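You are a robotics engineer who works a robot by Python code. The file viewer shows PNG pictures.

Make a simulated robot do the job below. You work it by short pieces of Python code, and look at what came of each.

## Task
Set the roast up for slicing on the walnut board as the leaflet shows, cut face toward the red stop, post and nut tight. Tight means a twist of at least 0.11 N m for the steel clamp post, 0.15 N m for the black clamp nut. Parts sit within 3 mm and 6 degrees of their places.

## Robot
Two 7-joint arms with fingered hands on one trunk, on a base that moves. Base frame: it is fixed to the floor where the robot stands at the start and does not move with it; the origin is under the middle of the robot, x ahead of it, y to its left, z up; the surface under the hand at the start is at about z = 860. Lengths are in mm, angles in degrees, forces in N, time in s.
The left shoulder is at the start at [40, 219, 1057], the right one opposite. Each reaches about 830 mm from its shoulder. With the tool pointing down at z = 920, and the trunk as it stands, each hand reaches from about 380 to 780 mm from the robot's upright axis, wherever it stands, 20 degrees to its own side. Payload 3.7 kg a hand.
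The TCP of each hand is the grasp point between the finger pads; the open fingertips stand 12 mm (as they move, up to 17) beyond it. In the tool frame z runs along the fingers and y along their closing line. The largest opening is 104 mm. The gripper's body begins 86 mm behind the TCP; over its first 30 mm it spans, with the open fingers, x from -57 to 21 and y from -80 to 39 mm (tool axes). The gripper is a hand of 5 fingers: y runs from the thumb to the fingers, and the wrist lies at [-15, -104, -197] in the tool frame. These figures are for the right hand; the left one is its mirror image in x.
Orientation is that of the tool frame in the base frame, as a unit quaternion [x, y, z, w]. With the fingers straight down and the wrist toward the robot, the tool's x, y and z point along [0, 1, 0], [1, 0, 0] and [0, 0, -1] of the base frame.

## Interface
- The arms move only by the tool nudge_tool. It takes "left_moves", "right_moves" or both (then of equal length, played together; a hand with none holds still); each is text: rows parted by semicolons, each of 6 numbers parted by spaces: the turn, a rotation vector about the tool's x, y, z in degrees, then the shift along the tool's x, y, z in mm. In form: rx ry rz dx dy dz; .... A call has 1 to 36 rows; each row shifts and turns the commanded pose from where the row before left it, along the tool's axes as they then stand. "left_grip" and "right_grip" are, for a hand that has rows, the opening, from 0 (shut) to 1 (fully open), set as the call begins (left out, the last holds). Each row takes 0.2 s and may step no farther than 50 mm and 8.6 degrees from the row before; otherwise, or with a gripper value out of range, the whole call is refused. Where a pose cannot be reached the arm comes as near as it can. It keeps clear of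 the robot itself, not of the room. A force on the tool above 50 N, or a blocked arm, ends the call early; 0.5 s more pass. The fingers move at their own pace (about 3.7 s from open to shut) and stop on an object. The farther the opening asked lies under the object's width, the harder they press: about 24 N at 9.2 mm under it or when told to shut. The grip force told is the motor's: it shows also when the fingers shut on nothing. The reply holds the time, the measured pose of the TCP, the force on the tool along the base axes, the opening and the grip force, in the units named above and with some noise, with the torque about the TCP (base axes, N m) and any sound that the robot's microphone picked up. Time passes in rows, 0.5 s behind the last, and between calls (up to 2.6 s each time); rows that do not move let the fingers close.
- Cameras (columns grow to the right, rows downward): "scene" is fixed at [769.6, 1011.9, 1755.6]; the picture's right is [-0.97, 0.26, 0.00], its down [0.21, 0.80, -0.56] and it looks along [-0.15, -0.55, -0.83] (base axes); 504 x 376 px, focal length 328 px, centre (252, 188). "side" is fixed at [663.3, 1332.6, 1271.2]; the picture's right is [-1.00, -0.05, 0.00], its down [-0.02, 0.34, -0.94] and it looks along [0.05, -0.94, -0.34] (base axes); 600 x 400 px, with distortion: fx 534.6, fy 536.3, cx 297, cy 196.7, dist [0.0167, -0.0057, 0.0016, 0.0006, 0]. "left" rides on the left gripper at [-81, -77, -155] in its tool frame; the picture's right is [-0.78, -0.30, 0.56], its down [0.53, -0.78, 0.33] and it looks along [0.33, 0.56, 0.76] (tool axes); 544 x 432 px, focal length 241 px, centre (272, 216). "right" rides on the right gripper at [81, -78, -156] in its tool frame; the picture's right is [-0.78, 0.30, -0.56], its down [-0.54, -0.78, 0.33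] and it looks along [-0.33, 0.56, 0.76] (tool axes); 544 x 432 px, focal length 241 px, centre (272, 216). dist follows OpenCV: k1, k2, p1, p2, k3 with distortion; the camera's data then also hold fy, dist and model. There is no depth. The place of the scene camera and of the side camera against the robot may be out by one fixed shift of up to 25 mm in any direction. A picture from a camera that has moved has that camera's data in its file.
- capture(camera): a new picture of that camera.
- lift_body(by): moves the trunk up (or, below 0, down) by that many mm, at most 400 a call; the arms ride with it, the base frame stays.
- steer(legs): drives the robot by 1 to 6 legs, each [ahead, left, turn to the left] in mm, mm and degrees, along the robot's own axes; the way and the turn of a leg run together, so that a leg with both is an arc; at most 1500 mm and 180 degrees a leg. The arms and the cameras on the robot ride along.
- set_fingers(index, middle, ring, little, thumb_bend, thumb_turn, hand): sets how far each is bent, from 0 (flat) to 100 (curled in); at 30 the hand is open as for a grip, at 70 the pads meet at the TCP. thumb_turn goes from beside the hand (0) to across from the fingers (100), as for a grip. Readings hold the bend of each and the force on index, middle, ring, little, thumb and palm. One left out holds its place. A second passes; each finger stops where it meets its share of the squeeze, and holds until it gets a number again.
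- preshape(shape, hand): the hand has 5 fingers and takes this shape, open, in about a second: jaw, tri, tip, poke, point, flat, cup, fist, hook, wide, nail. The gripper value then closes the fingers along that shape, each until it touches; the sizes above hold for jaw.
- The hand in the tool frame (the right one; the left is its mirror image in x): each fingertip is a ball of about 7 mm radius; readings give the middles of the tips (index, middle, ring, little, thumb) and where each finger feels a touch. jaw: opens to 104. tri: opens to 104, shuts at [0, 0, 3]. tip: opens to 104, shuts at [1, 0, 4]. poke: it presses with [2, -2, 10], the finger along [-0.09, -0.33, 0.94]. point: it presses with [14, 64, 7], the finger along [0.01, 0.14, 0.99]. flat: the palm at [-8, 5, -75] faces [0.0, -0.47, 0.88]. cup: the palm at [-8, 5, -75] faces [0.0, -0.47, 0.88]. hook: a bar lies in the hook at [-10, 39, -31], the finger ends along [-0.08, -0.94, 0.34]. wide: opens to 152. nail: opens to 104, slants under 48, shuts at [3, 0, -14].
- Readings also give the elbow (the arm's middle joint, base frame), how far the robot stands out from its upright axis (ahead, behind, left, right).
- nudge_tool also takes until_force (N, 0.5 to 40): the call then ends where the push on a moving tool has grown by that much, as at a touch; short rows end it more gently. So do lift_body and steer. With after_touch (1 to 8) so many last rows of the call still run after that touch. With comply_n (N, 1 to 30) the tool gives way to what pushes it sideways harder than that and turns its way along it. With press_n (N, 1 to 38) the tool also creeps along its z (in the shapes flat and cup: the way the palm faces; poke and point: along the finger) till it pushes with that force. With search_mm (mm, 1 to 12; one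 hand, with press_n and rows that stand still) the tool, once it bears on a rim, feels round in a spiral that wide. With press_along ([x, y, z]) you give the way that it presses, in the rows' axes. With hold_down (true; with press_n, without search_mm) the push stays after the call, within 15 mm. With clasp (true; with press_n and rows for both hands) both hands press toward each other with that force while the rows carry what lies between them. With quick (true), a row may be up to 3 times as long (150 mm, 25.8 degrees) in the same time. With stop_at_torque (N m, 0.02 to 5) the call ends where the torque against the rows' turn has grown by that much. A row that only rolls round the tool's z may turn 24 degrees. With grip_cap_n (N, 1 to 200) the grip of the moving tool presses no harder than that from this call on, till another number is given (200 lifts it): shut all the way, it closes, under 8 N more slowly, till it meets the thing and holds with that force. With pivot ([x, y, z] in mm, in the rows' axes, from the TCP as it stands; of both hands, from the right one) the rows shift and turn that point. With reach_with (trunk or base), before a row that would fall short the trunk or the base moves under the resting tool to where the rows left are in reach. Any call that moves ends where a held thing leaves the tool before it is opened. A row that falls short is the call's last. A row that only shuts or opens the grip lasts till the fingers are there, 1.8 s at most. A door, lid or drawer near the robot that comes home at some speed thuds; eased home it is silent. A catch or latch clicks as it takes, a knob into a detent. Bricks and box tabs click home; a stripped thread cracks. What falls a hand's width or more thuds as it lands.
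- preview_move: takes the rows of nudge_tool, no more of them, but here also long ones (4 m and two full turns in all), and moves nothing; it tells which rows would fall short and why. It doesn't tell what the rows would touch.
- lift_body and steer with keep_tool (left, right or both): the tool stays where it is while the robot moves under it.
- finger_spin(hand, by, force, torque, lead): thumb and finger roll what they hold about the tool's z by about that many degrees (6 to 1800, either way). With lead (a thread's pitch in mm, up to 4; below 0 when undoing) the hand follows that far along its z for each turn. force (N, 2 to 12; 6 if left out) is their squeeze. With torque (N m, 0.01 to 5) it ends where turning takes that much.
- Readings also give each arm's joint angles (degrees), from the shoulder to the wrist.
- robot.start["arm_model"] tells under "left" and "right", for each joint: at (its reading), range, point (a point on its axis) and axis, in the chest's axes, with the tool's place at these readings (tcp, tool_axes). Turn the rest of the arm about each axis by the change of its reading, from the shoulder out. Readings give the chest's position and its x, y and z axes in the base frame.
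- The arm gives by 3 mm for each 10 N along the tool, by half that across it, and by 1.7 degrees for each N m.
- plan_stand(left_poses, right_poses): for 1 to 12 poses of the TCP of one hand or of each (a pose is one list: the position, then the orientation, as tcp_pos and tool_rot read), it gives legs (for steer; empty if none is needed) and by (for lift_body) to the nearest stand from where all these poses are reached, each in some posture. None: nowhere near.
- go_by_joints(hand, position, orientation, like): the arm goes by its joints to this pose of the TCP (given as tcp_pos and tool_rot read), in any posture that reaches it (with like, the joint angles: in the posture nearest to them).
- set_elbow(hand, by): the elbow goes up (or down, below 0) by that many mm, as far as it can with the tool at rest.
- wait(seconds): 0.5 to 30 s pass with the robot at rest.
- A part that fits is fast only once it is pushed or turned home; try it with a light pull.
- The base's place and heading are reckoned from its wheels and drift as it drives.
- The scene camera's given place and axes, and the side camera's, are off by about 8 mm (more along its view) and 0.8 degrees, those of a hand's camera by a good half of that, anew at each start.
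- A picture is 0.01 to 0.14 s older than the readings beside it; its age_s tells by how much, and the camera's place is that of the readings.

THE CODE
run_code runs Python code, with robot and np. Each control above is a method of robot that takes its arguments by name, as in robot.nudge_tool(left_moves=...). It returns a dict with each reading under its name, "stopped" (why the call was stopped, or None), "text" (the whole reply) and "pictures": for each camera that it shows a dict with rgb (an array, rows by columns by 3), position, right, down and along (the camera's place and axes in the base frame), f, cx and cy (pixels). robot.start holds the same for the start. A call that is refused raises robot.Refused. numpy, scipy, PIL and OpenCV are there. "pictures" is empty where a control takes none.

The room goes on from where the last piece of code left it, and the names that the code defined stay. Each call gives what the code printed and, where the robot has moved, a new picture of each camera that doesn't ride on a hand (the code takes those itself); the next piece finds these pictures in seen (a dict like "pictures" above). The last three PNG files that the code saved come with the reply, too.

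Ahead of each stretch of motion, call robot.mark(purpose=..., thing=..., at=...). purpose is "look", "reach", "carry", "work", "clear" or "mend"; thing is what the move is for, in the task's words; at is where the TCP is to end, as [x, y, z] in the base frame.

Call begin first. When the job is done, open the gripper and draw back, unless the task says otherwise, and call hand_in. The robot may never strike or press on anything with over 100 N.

Request:
begin()

```text
The code runs in /workdir/runs/start0.
time: 0.0
left_tcp_pos: [368.2, 435.0, 1189.7]
left_tool_rot: [0.707, 0.707, -0.001, 0.001]
left_contact_force: [-0.2, -0.2, 0.0]
left_torque: [0.0, -0.01, 0.01]
left_grip_width: 103.6
left_grasp_force: 0.1
left_shape: jaw
left_bend: [30.0, 30.0, 30.0, 30.0, 30.0, 97.0]
left_finger forces: [0.0, 0.0, 0.0, 0.1, 0.1, 0.0]
left_fingertips: [[-5.9, 57.9, 2.6], [11.6, 59.1, 4.5], [28.1, 60.1, 0.1], [43.2, 57.1, -18.4], [0.5, -59.3, 2.5]]
left_joint angles: [9.7, 117.8, 28.6, 90.1, 114.4, -88.5, 12.9]
left_elbow: [35.1, 495.2, 1214.5]
right_tcp_pos: [495.0, 34.1, 1104.8]
right_tool_rot: [0.708, 0.706, 0.0, -0.001]
right_contact_force: [0.5, 1.2, 0.0]
right_torque: [-0.02, -0.01, 0.0]
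right_grip_width: 103.6
right_grasp_force: 0.0
right_shape: jaw
right_bend: [30.0, 30.0, 30.0, 30.0, 30.0, 97.0]
right_finger forces: [0.0, 0.0, 0.0, 0.0, 0.0, 0.1]
right_fingertips: [[5.9, 58.2, 2.7], [-10.3, 59.1, 4.4], [-27.4, 59.1, -0.4], [-42.6, 56.6, -19.1], [0.4, -58.9, 2.3]]
right_joint angles: [117.7, 9.2, -79.4, 81.3, -100.5, 97.5, -109.4]
right_elbow: [318.4, -249.4, 1205.7]
trunk travel left (down, up): [-294.0, 178.0]
robot x, y, heading: [3.4, 1.0, -0.0]
stands out: [571.0, 401.0, 568.0, 314.0]
chest position: [1.9, 2.2, 1056.6]
chest axes: [[1.0, 0.0, -0.0009], [0.0, 1.0, -0.002], [0.0009, 0.002, 1.0]]
at 0 s; pictures: scene, side
```

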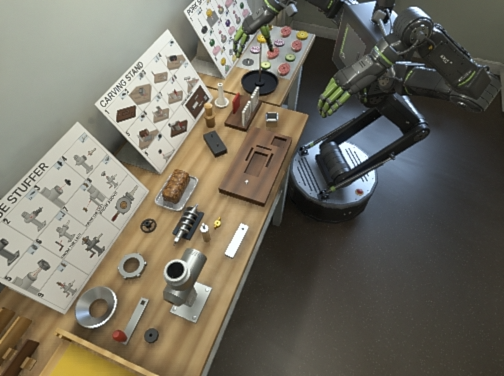

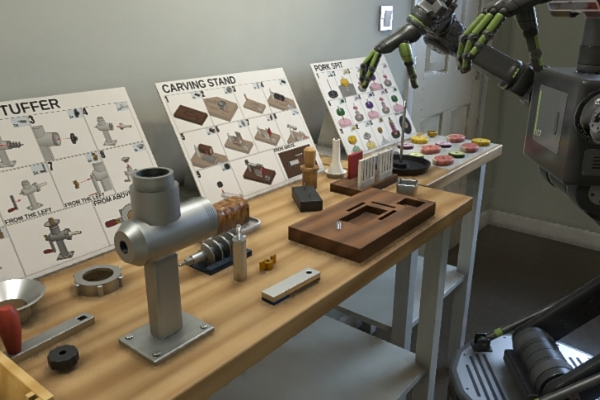

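```python
from PIL import Image
import cv2
print(robot.start.keys())
print(robot.start['arm_model'])
P={}
for c in ['scene','side','left','right']:
    r=robot.capture(camera=c)
    P[c]=r['pictures'][c]
    print(c,{k:v for k,v in P[c].items() if k!='rgb'})
def save(p,name,box=None,s=2):
    a=p['rgb'] if isinstance(p,dict) else p
    im=Image.fromarray(a.astype(np.uint8))
    if box: im=im.crop(box)
    im=im.resize((int(im.width*s),int(im.height*s)),Image.BICUBIC)
    im.save(name)
save(P['left'],'l.png');save(P['right'],'r.png');save(P['scene'],'s.png',(80,0,330,280),4)
```

```text
dict_keys(['stopped', 'text', 'time', 'left_tcp_pos', 'left_tool_rot', 'left_contact_force', 'left_torque', 'left_grip_width', 'left_grasp_force', 'left_shape', 'left_bend', 'left_finger forces', 'left_fingertips', 'left_joint angles', 'left_elbow', 'right_tcp_pos', 'right_tool_rot', 'right_contact_force', 'right_torque', 'right_grip_width', 'right_grasp_force', 'right_shape', 'right_bend', 'right_finger forces', 'right_fingertips', 'right_joint angles', 'right_elbow', 'trunk travel left (down, up)', 'robot x, y, heading', 'stands out', 'chest position', 'chest axes', 'pictures', 'arm_model'])
{'left': {'at': [9.74, 117.75, 28.55, 90.08, 114.41, -88.47, 12.93], 'range': [[-66.0, 170.0], [-23.0, 147.0], [-147.0, 147.0], [2.0, 144.0], [-164.0, 164.0], [-115.0, 115.0], [-172.0, 172.0]], 'point': [[39.1, 148.5, 0.9], [39.1, 217.0, 1.1], [31.5, 301.1, 44.9], [29.8, 492.9, 158.5], [102.6, 489.5, 220.7], [260.7, 444.7, 333.2], [293.8, 444.9, 289.3]], 'axis': [[0.0, -1.0, -0.002], [0.9854, -0.0003, 0.1701], [0.0792, -0.884, -0.4607], [0.6032, 0.4104, -0.6839], [-0.7938, 0.2249, -0.5651], [-0.1782, -0.9743, -0.1375], [-0.6026, -0.0024, 0.7981]], 'slides': [False, False, False, False, False, False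, False], 'tcp': [365.3, 430.3, 136.0], 'tool_axes': [[-0.0004, 1.0, 0.0028], [1.0, 0.0004, 0.0009], [0.0009, 0.0028, -1.0]]}, 'right': {'at': [117.69, 9.18, -79.37, 81.26, -100.52, 97.49, -109.35], 'range': [[-66.0, 170.0], [-23.0, 147.0], [-147.0, 147.0], [2.0, 144.0], [-164.0, 164.0], [-115.0, 115.0], [-172.0, 172.0]], 'point': [[39.1, -152.8, 0.3], [39.1, -221.3, 0.2], [122.2, -236.6, 43.9], [317.3, -252.8, 150.6], [351.7, -171.4, 187.5], [388.6, 14.6, 248.3], [421.7, 14.7, 204.4]], 'axis': [[0.0, -1.0, -0.002], [0.4654, 0.0018, -0.8851], [0.8737, -0.1605, 0.4592], [-0.4835, -0.1839, 0.8558], [0.185, 0.9341, 0.3053], [-0.7529, 0.3344, -0.5669], [0.6021, 0.0021, -0.7984]], 'slides': [False, False, False, False, False, False, False], 'tcp': [493.1, 30.1, 51.2], 'tool_axes': [[0.0013, 1.0, 0.0036], [1.0, -0.0013, 0.0003], [0.0003, 0.0036, -1.0]]}}
scene {'position': array([ 769.6, 1011.9, 1755.6]), 'right': array([-0.9655,  0.2603,  0.    ]), 'down': array([ 0.2149,  0.797 , -0.5645]), 'along': array([-0.1469, -0.545 , -0.8254]), 'f': 327.8, 'cx': 252.0, 'cy': 188.0, 'age_s': 0.067}
side {'position': array([ 663.3, 1332.6, 1271.2]), 'right': array([-0.9985, -0.0541,  0.    ]), 'down': array([-0.0181,  0.335 , -0.942 ]), 'along': array([ 0.0509, -0.9406, -0.3355]), 'f': 534.6, 'cx': 297.0, 'cy': 196.7, 'fy': 536.3, 'dist': array([ 0.0167, -0.0057,  0.0016,  0.0006,  0.    ]), 'model': 'radial', 'age_s': 0.067}
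left {'position': array([ 290.3,  352.7, 1346.9]), 'right': array([-0.2977, -0.7761, -0.5559]), 'down': array([-0.7773,  0.5352, -0.3309]), 'along': array([ 0.5543,  0.3336, -0.7625]), 'f': 240.7, 'cx': 272.0, 'cy': 216.0, 'age_s': 0.036}
right {'position': array([ 417.8,  115.1, 1259.7]), 'right': array([ 0.295 , -0.776 ,  0.5574]), 'down': array([-0.7774, -0.5342, -0.3322]), 'along': array([ 0.5556, -0.3353, -0.7609]), 'f': 240.7, 'cx': 272.0, 'cy': 216.0, 'age_s': 0.04}
at 0 s; pictures: l.png, r.png, s.png
```

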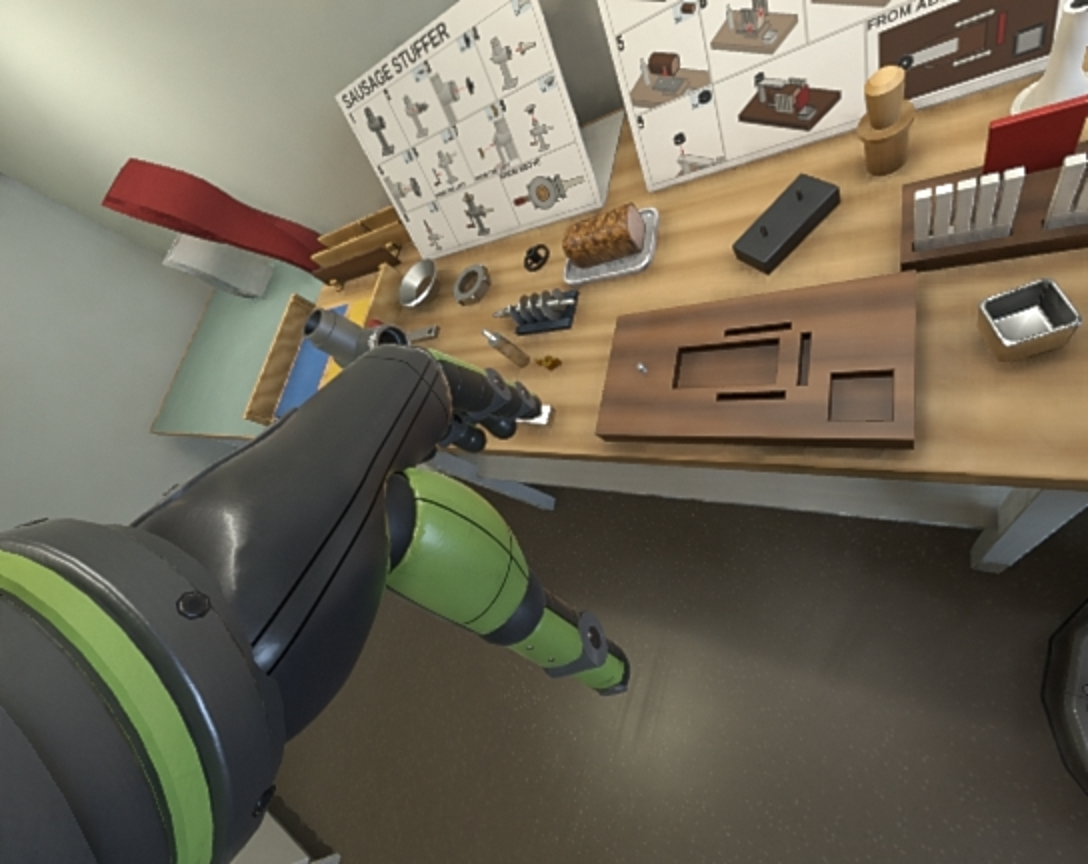

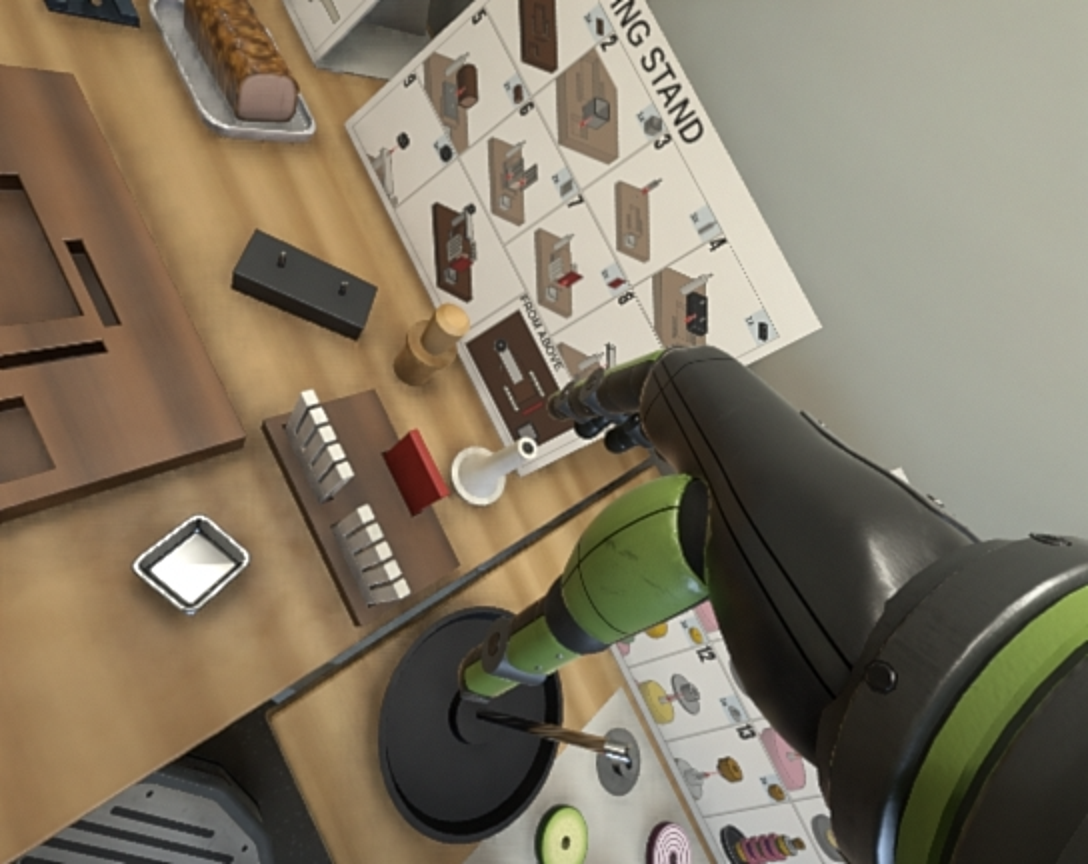

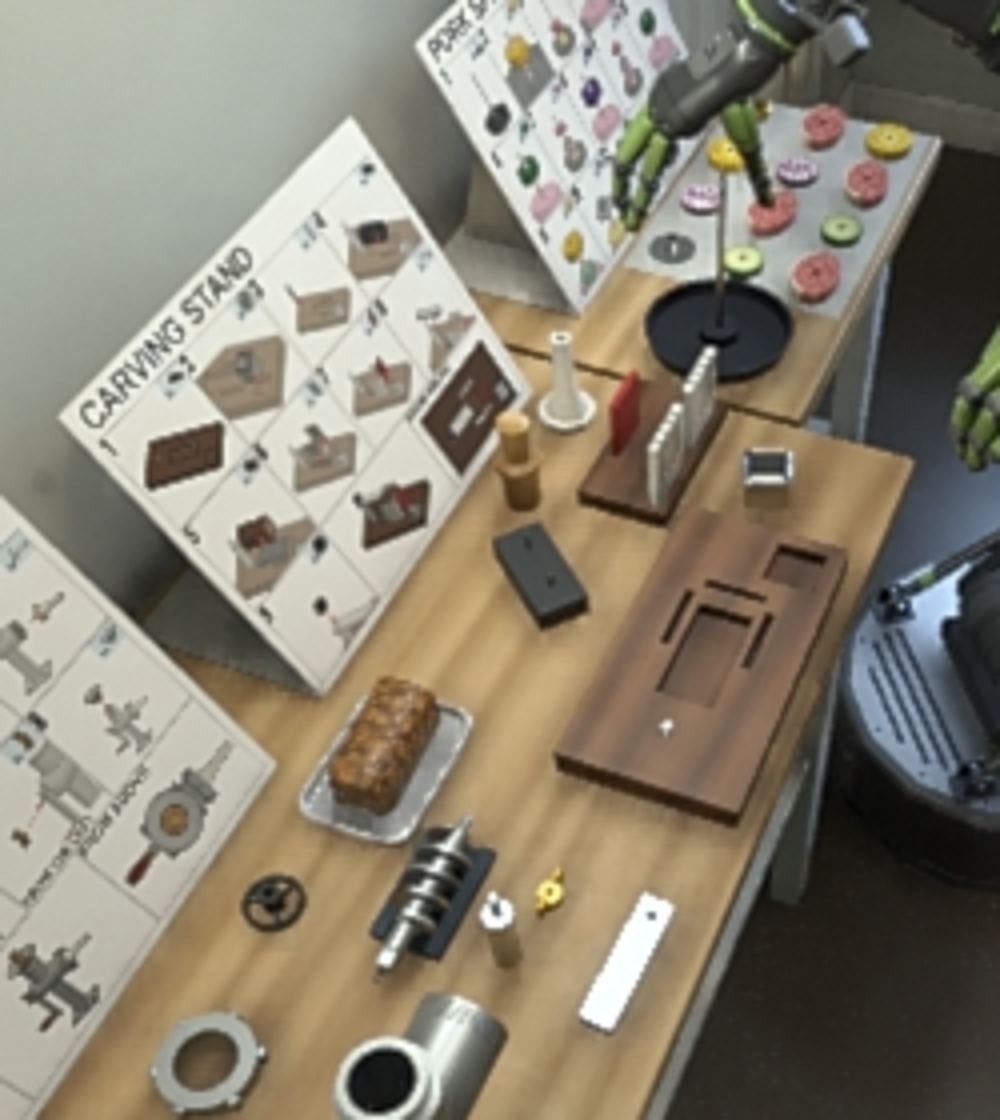

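```python
from scipy.spatial.transform import Rotation as Rot
def cap(c,n=6):
    ps=[robot.capture(camera=c)['pictures'][c] for i in range(n)]
    p=dict(ps[-1]); p['rgb']=np.mean([q['rgb'].astype(float) for q in ps],0)
    for k in ['position','right','down','along']:
        p[k]=np.mean([q[k] for q in ps],0)
    return p
def ray(p,u,v):
    if 'dist' in p:
        K=np.array([[p['f'],0,p['cx']],[0,p['fy'],p['cy']],[0,0,1]])
        x,y=cv2.undistortPoints(np.array([[[u,v]]],float),K,np.array(p['dist']))[0,0]
    else:
        x=(u-p['cx'])/p['f'];y=(v-p['cy'])/p['f']
    d=x*np.array(p['right'])+y*np.array(p['down'])+np.array(p['along'])
    return np.array(p['position']),d/np.linalg.norm(d)
def onz(p,u,v,z):
    o,d=ray(p,u,v);return o+d*(z-o[2])/d[2]
def proj(p,X):
    X=np.asarray(X,float);d=X-p['position']
    x=d@p['right'];y=d@p['down'];z=d@p['along'];x=x/z;y=y/z
    if 'dist' in p:
        k1,k2,p1,p2,k3=p['dist'];r2=x*x+y*y;s=1+k1*r2+k2*r2*r2
        x,y=x*s+2*p1*x*y+p2*(r2+2*x*x),y*s+p1*(r2+2*y*y)+2*p2*x*y
    return np.stack([x*p['f']+p['cx'],y*p.get('fy',p['f'])+p['cy']],-1)
def tri(obs):
    A=np.zeros((3,3));b=np.zeros(3)
    for p,u,v in obs:
        o,d=ray(p,u,v);M=np.eye(3)-np.outer(d,d);A+=M;b+=M@o
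    X=np.linalg.solve(A,b)
    return X,[np.round(proj(p,X)-[u,v],1) for p,u,v in obs]
P0={c:cap(c,8) for c in ['scene','side','left','right']}
print(robot.capture(camera='side')['time'])
def warp(p,quad,name,W=1200,H=900):
    M=cv2.getPerspectiveTransform(np.float32(quad),np.float32([[0,0],[W,0],[W,H],[0,H]]))
    o=cv2.warpPerspective(p['rgb'].astype(np.float32),M,(W,H),flags=cv2.INTER_CUBIC)
    Image.fromarray(np.clip(o,0,255).astype(np.uint8)).save(name)
save(P0['side'],'a.png',(145,55,335,215),6)
save(P0['side'],'b.png',(160,120,480,320),4)
save(P0['right'],'c.png',(160,0,420,250),4)
```

```text
Traceback (most recent call last):
  File "code2", line 33, in <module>
    print(robot.capture(camera='side')['time'])
          ~~~~~~~~~~~~~~~~~~~~~~~~~~~~^^^^^^^^
KeyError: 'time'
at 0 s; pictures: none, as the robot has not moved
```

```python
print(robot.capture(camera='side').keys())
def warp(p,quad,name,W=1200,H=900):
    M=cv2.getPerspectiveTransform(np.float32(quad),np.float32([[0,0],[W,0],[W,H],[0,H]]))
    o=cv2.warpPerspective(p['rgb'].astype(np.float32),M,(W,H),flags=cv2.INTER_CUBIC)
    Image.fromarray(np.clip(o,0,255).astype(np.uint8)).save(name)
save(P0['side'],'a.png',(145,55,335,215),6)
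save(P0['side'],'b.png',(160,120,480,320),4)
save(P0['right'],'c.png',(160,0,420,250),4)
```

```text
dict_keys(['stopped', 'text', 'taken', 'pictures'])
at 0 s; pictures: a.png, b.png, c.png
```

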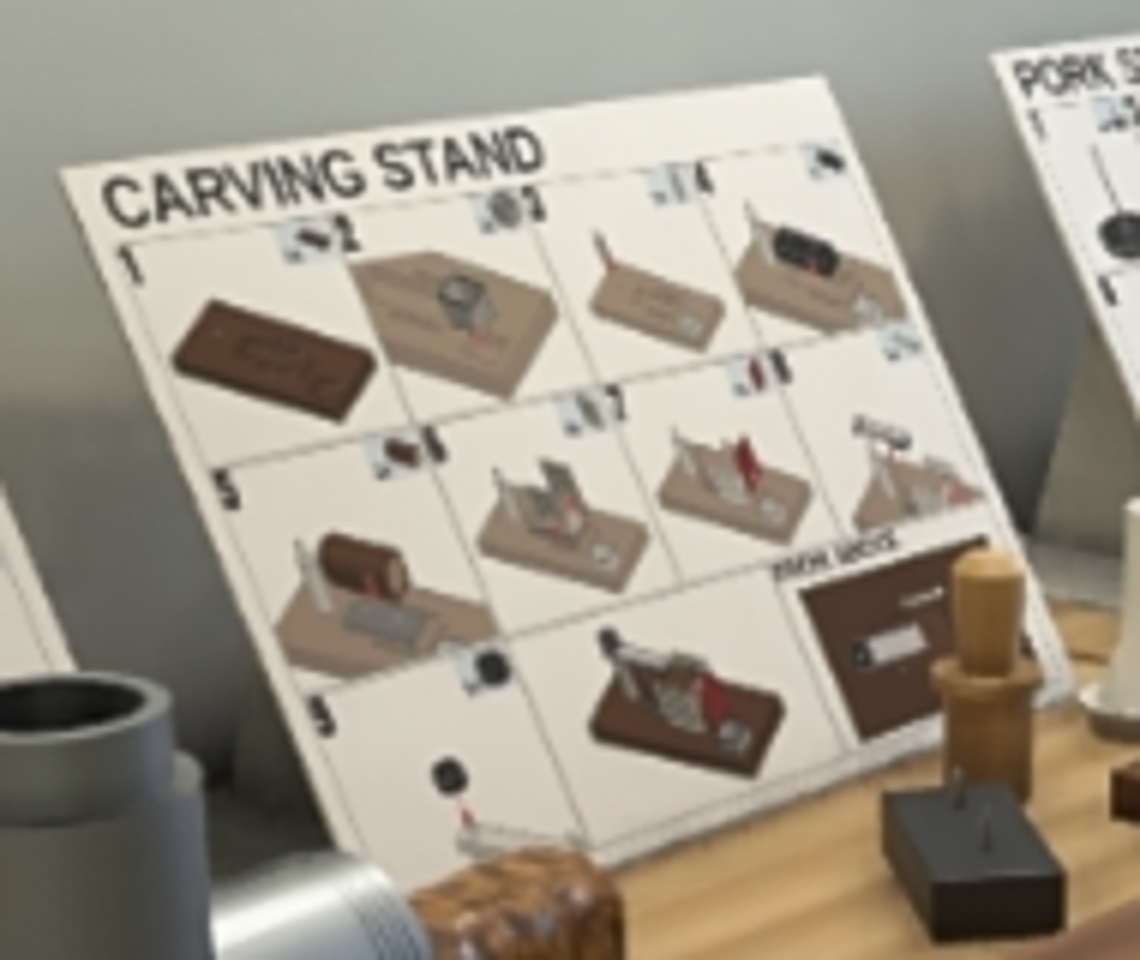

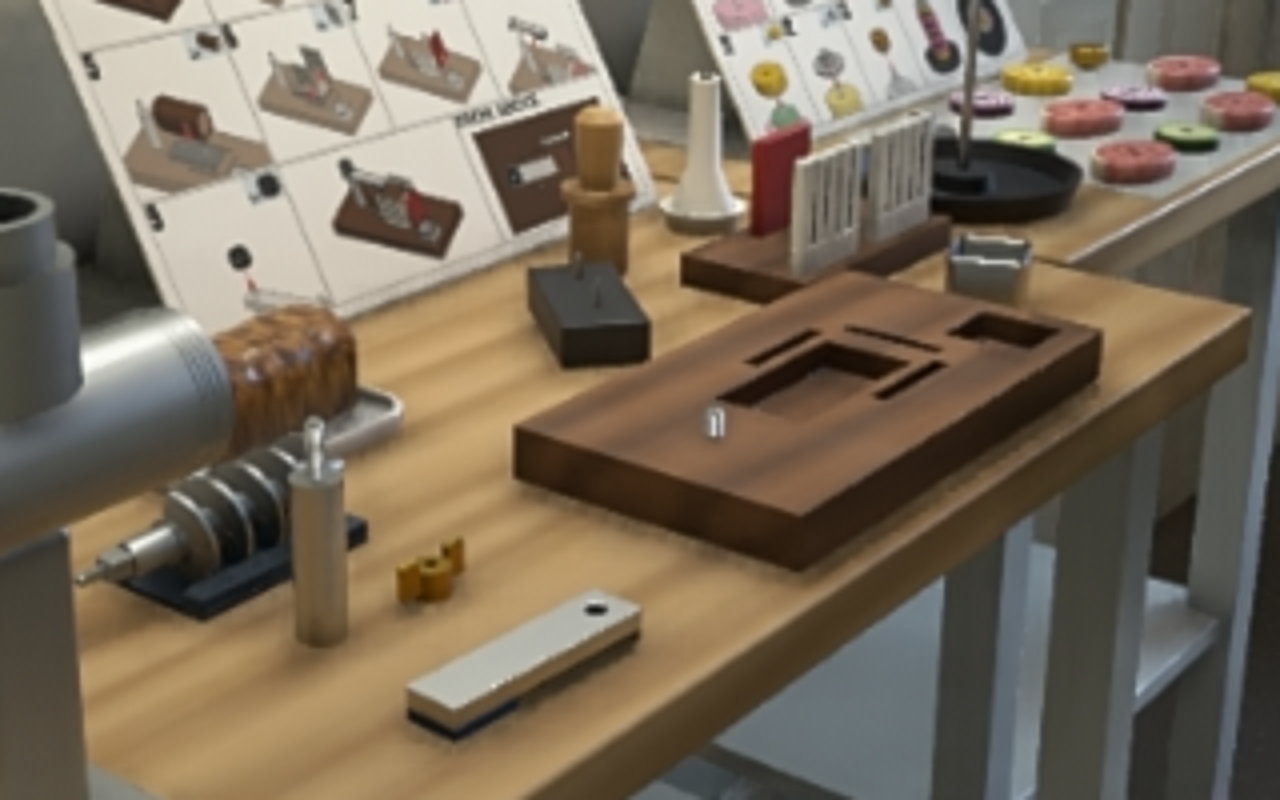

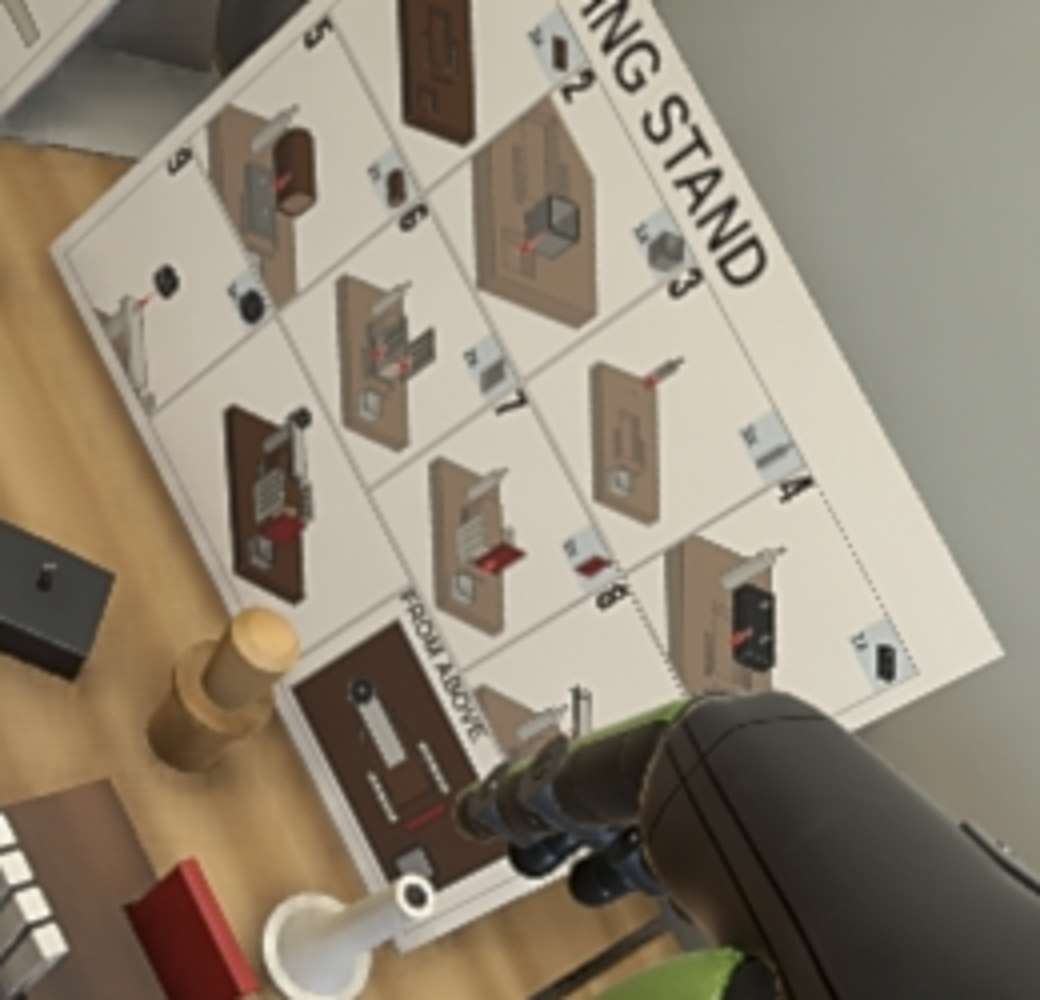

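```python
from PIL import ImageDraw
def zoom(p,name,box,s=6,step=10,pts=None,lines=None,gain=1.0):
    a=np.clip(p['rgb']*gain,0,255).astype(np.uint8)
    im=Image.fromarray(a).crop(box);im=im.resize((im.width*s,im.height*s),Image.BICUBIC)
    d=ImageDraw.Draw(im)
    # pixel coordinate convention: continuous, (0,0) is the corner of first pixel
    for u in range((box[0]//step+1)*step,box[2],step):
        x=(u-box[0])*s;d.line([x,0,x,8],fill=(255,255,0));d.text((x+2,8),str(u),fill=(255,255,0))
    for v in range((box[1]//step+1)*step,box[3],step):
        y=(v-box[1])*s;d.line([0,y,8,y],fill=(255,255,0));d.text((10,y-5),str(v),fill=(255,255,0))
    if pts is not None:
        for X in pts:
            u,v=(proj(p,X)-box[:2])*s;d.ellipse([u-2,v-2,u+2,v+2],fill=(0,255,0))
    if lines is not None:
        for L in lines:
            q=(proj(p,np.array(L))-box[:2])*s;d.line([tuple(x) for x in q],fill=(0,255,255),width=1)
    im.save(name)
zoom(P0['left'],'a.png',(280,110,480,240),6)
zoom(P0['scene'],'b.png',(190,80,310,215),8)
zoom(P0['side'],'c.png',(275,140,475,275),6)
```

```text
at 0 s; pictures: a.png, b.png, c.png
```

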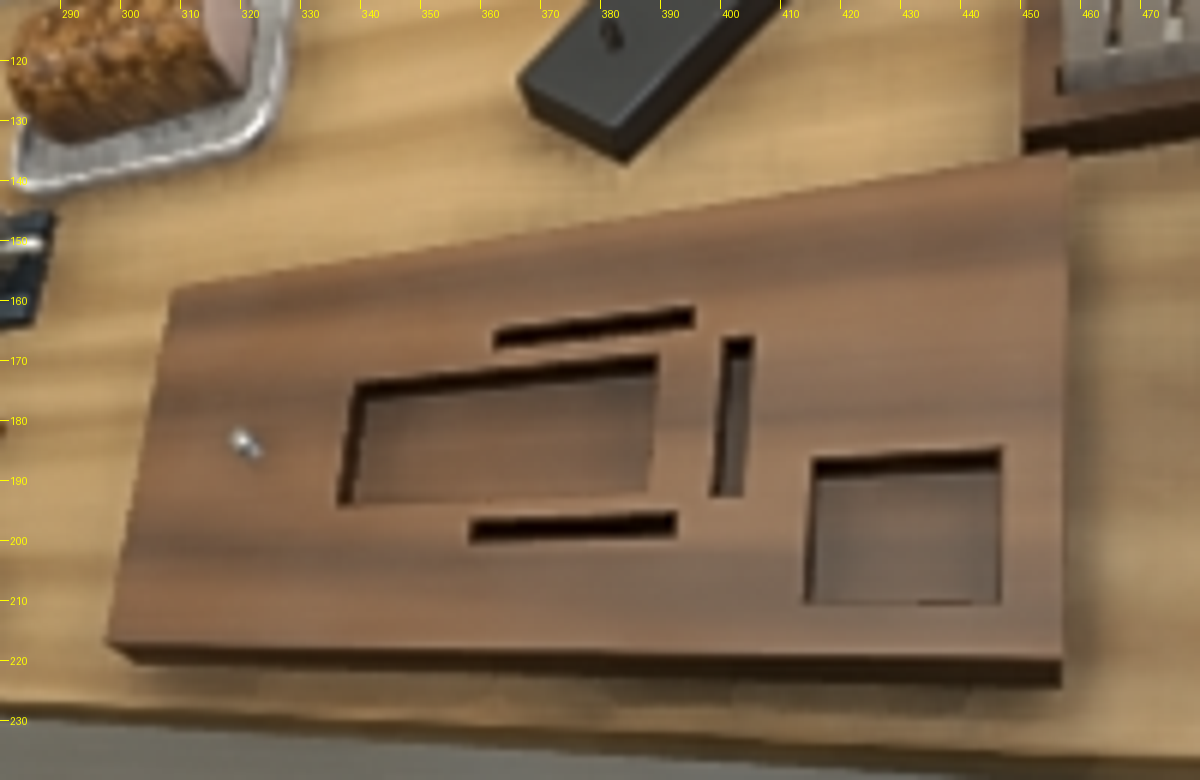

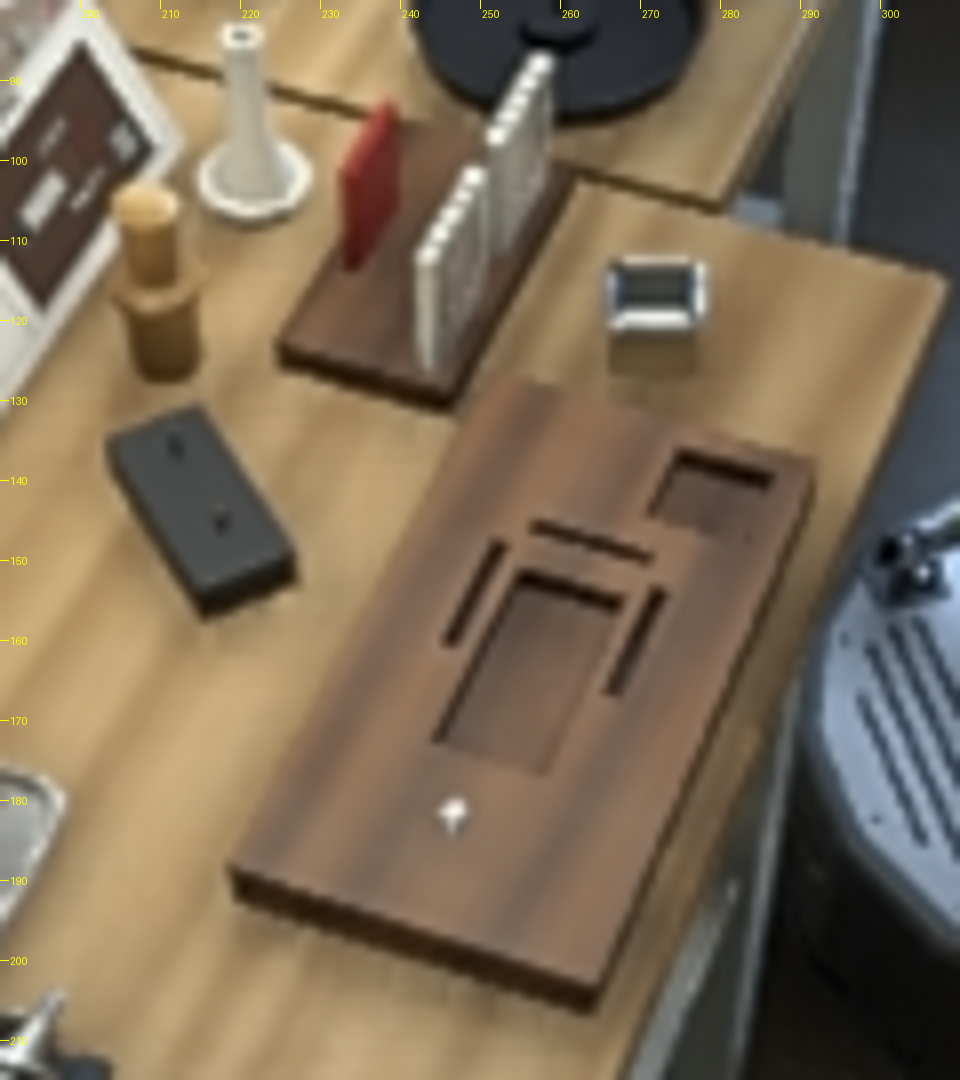

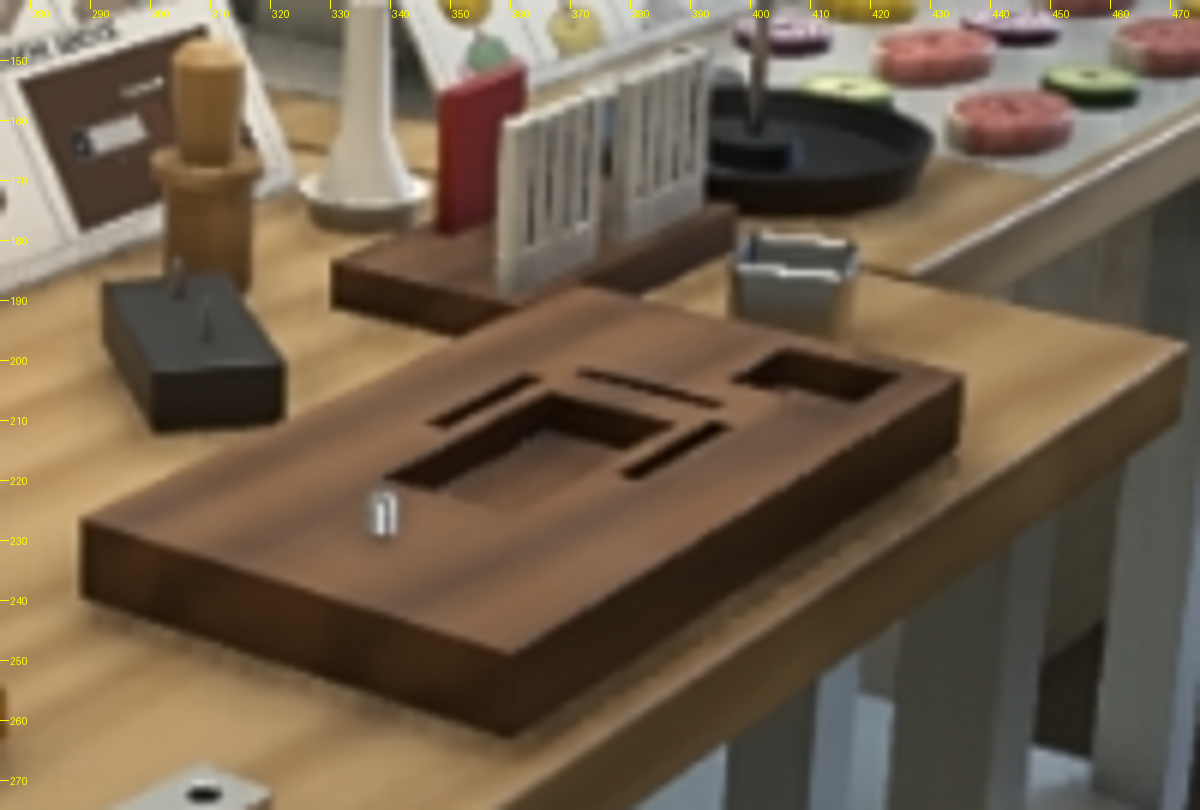

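```python
zoom(P0['left'],'a.png',(180,80,350,225),7)
zoom(P0['scene'],'b.png',(70,160,270,370),5)
zoom(P0['side'],'c.png',(0,80,200,400),4)
```

```text
at 0 s; pictures: a.png, b.png, c.png
```

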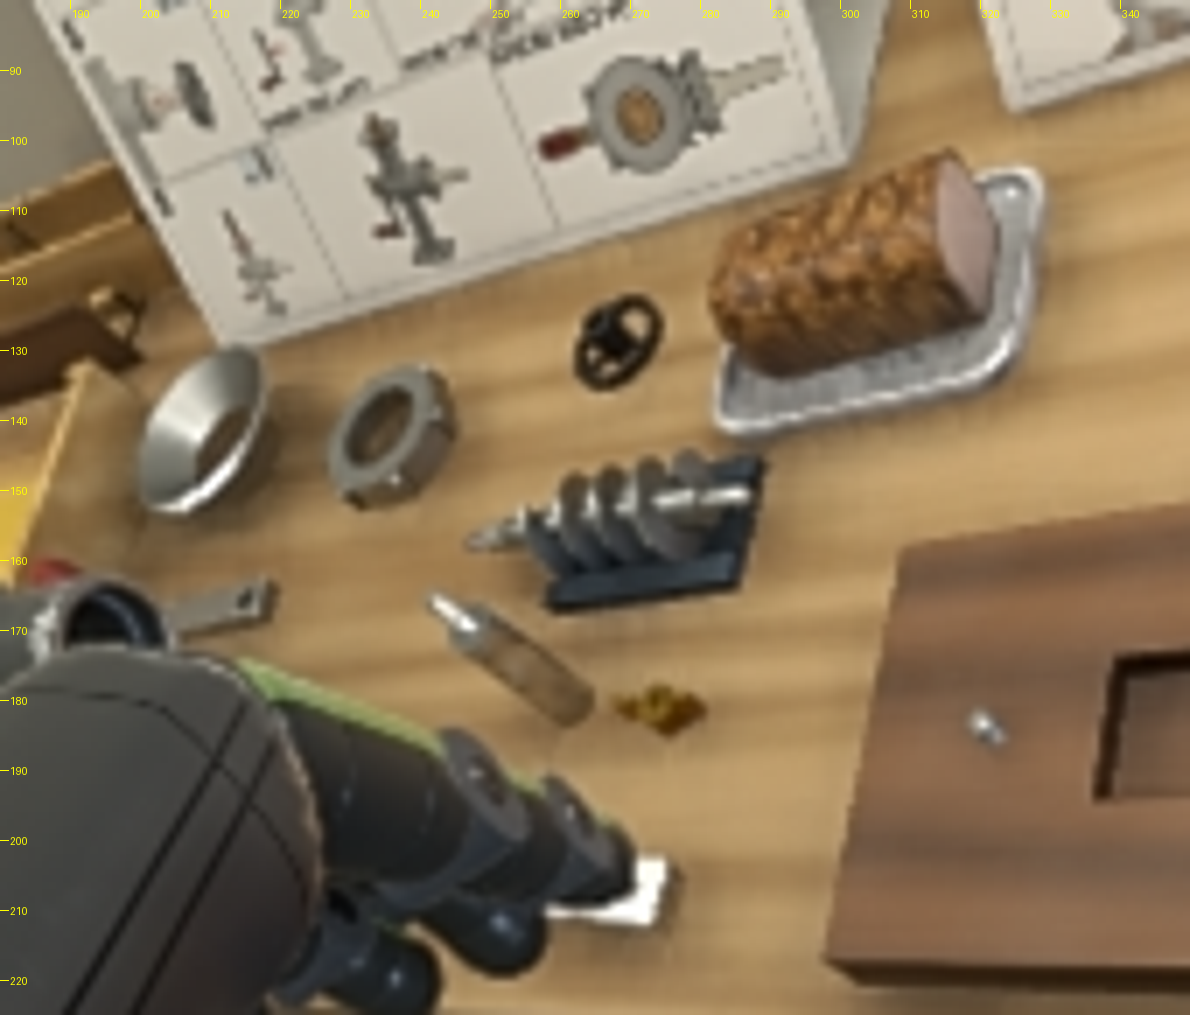

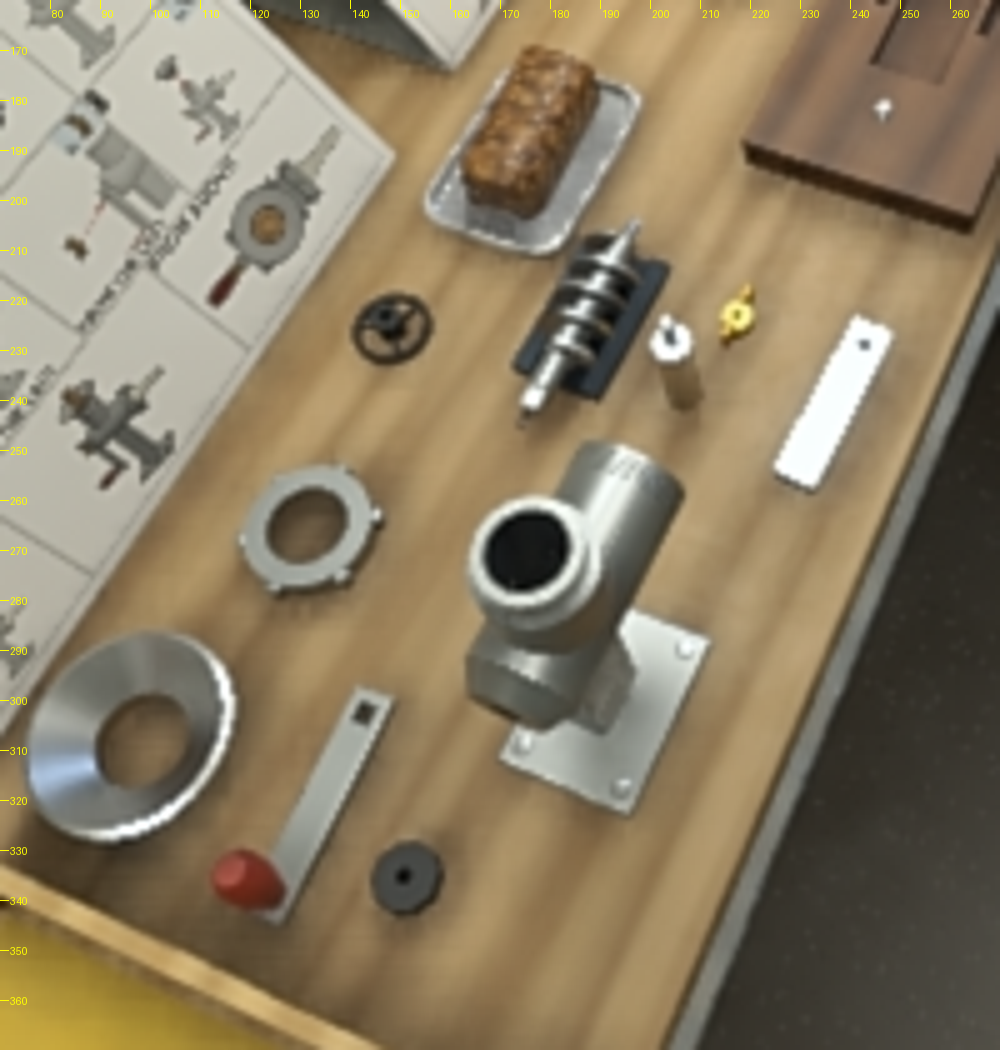

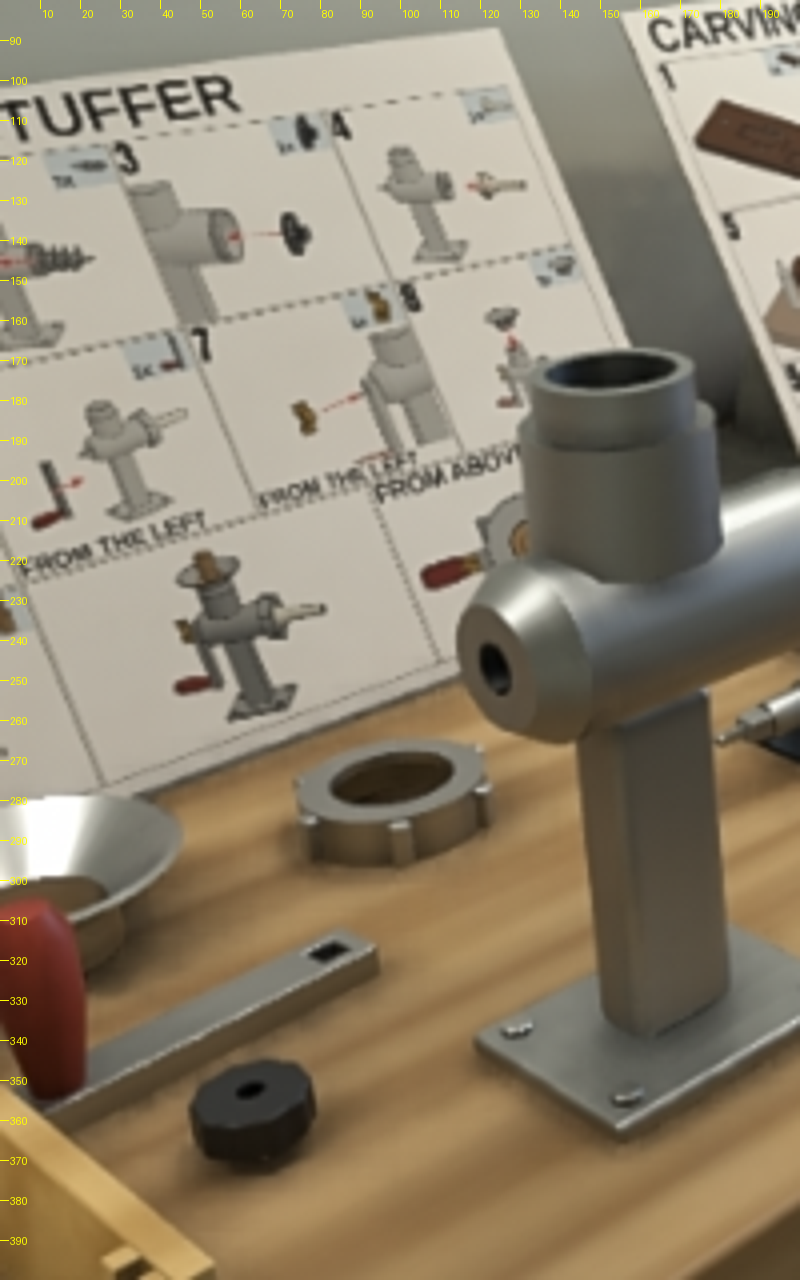

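```python
zoom(P0['right'],'a.png',(0,0,200,190),6)
zoom(P0['right'],'b.png',(0,160,240,330),5)
zoom(P0['left'],'c.png',(300,0,544,190),5)
```

```text
at 0 s; pictures: a.png, b.png, c.png
```

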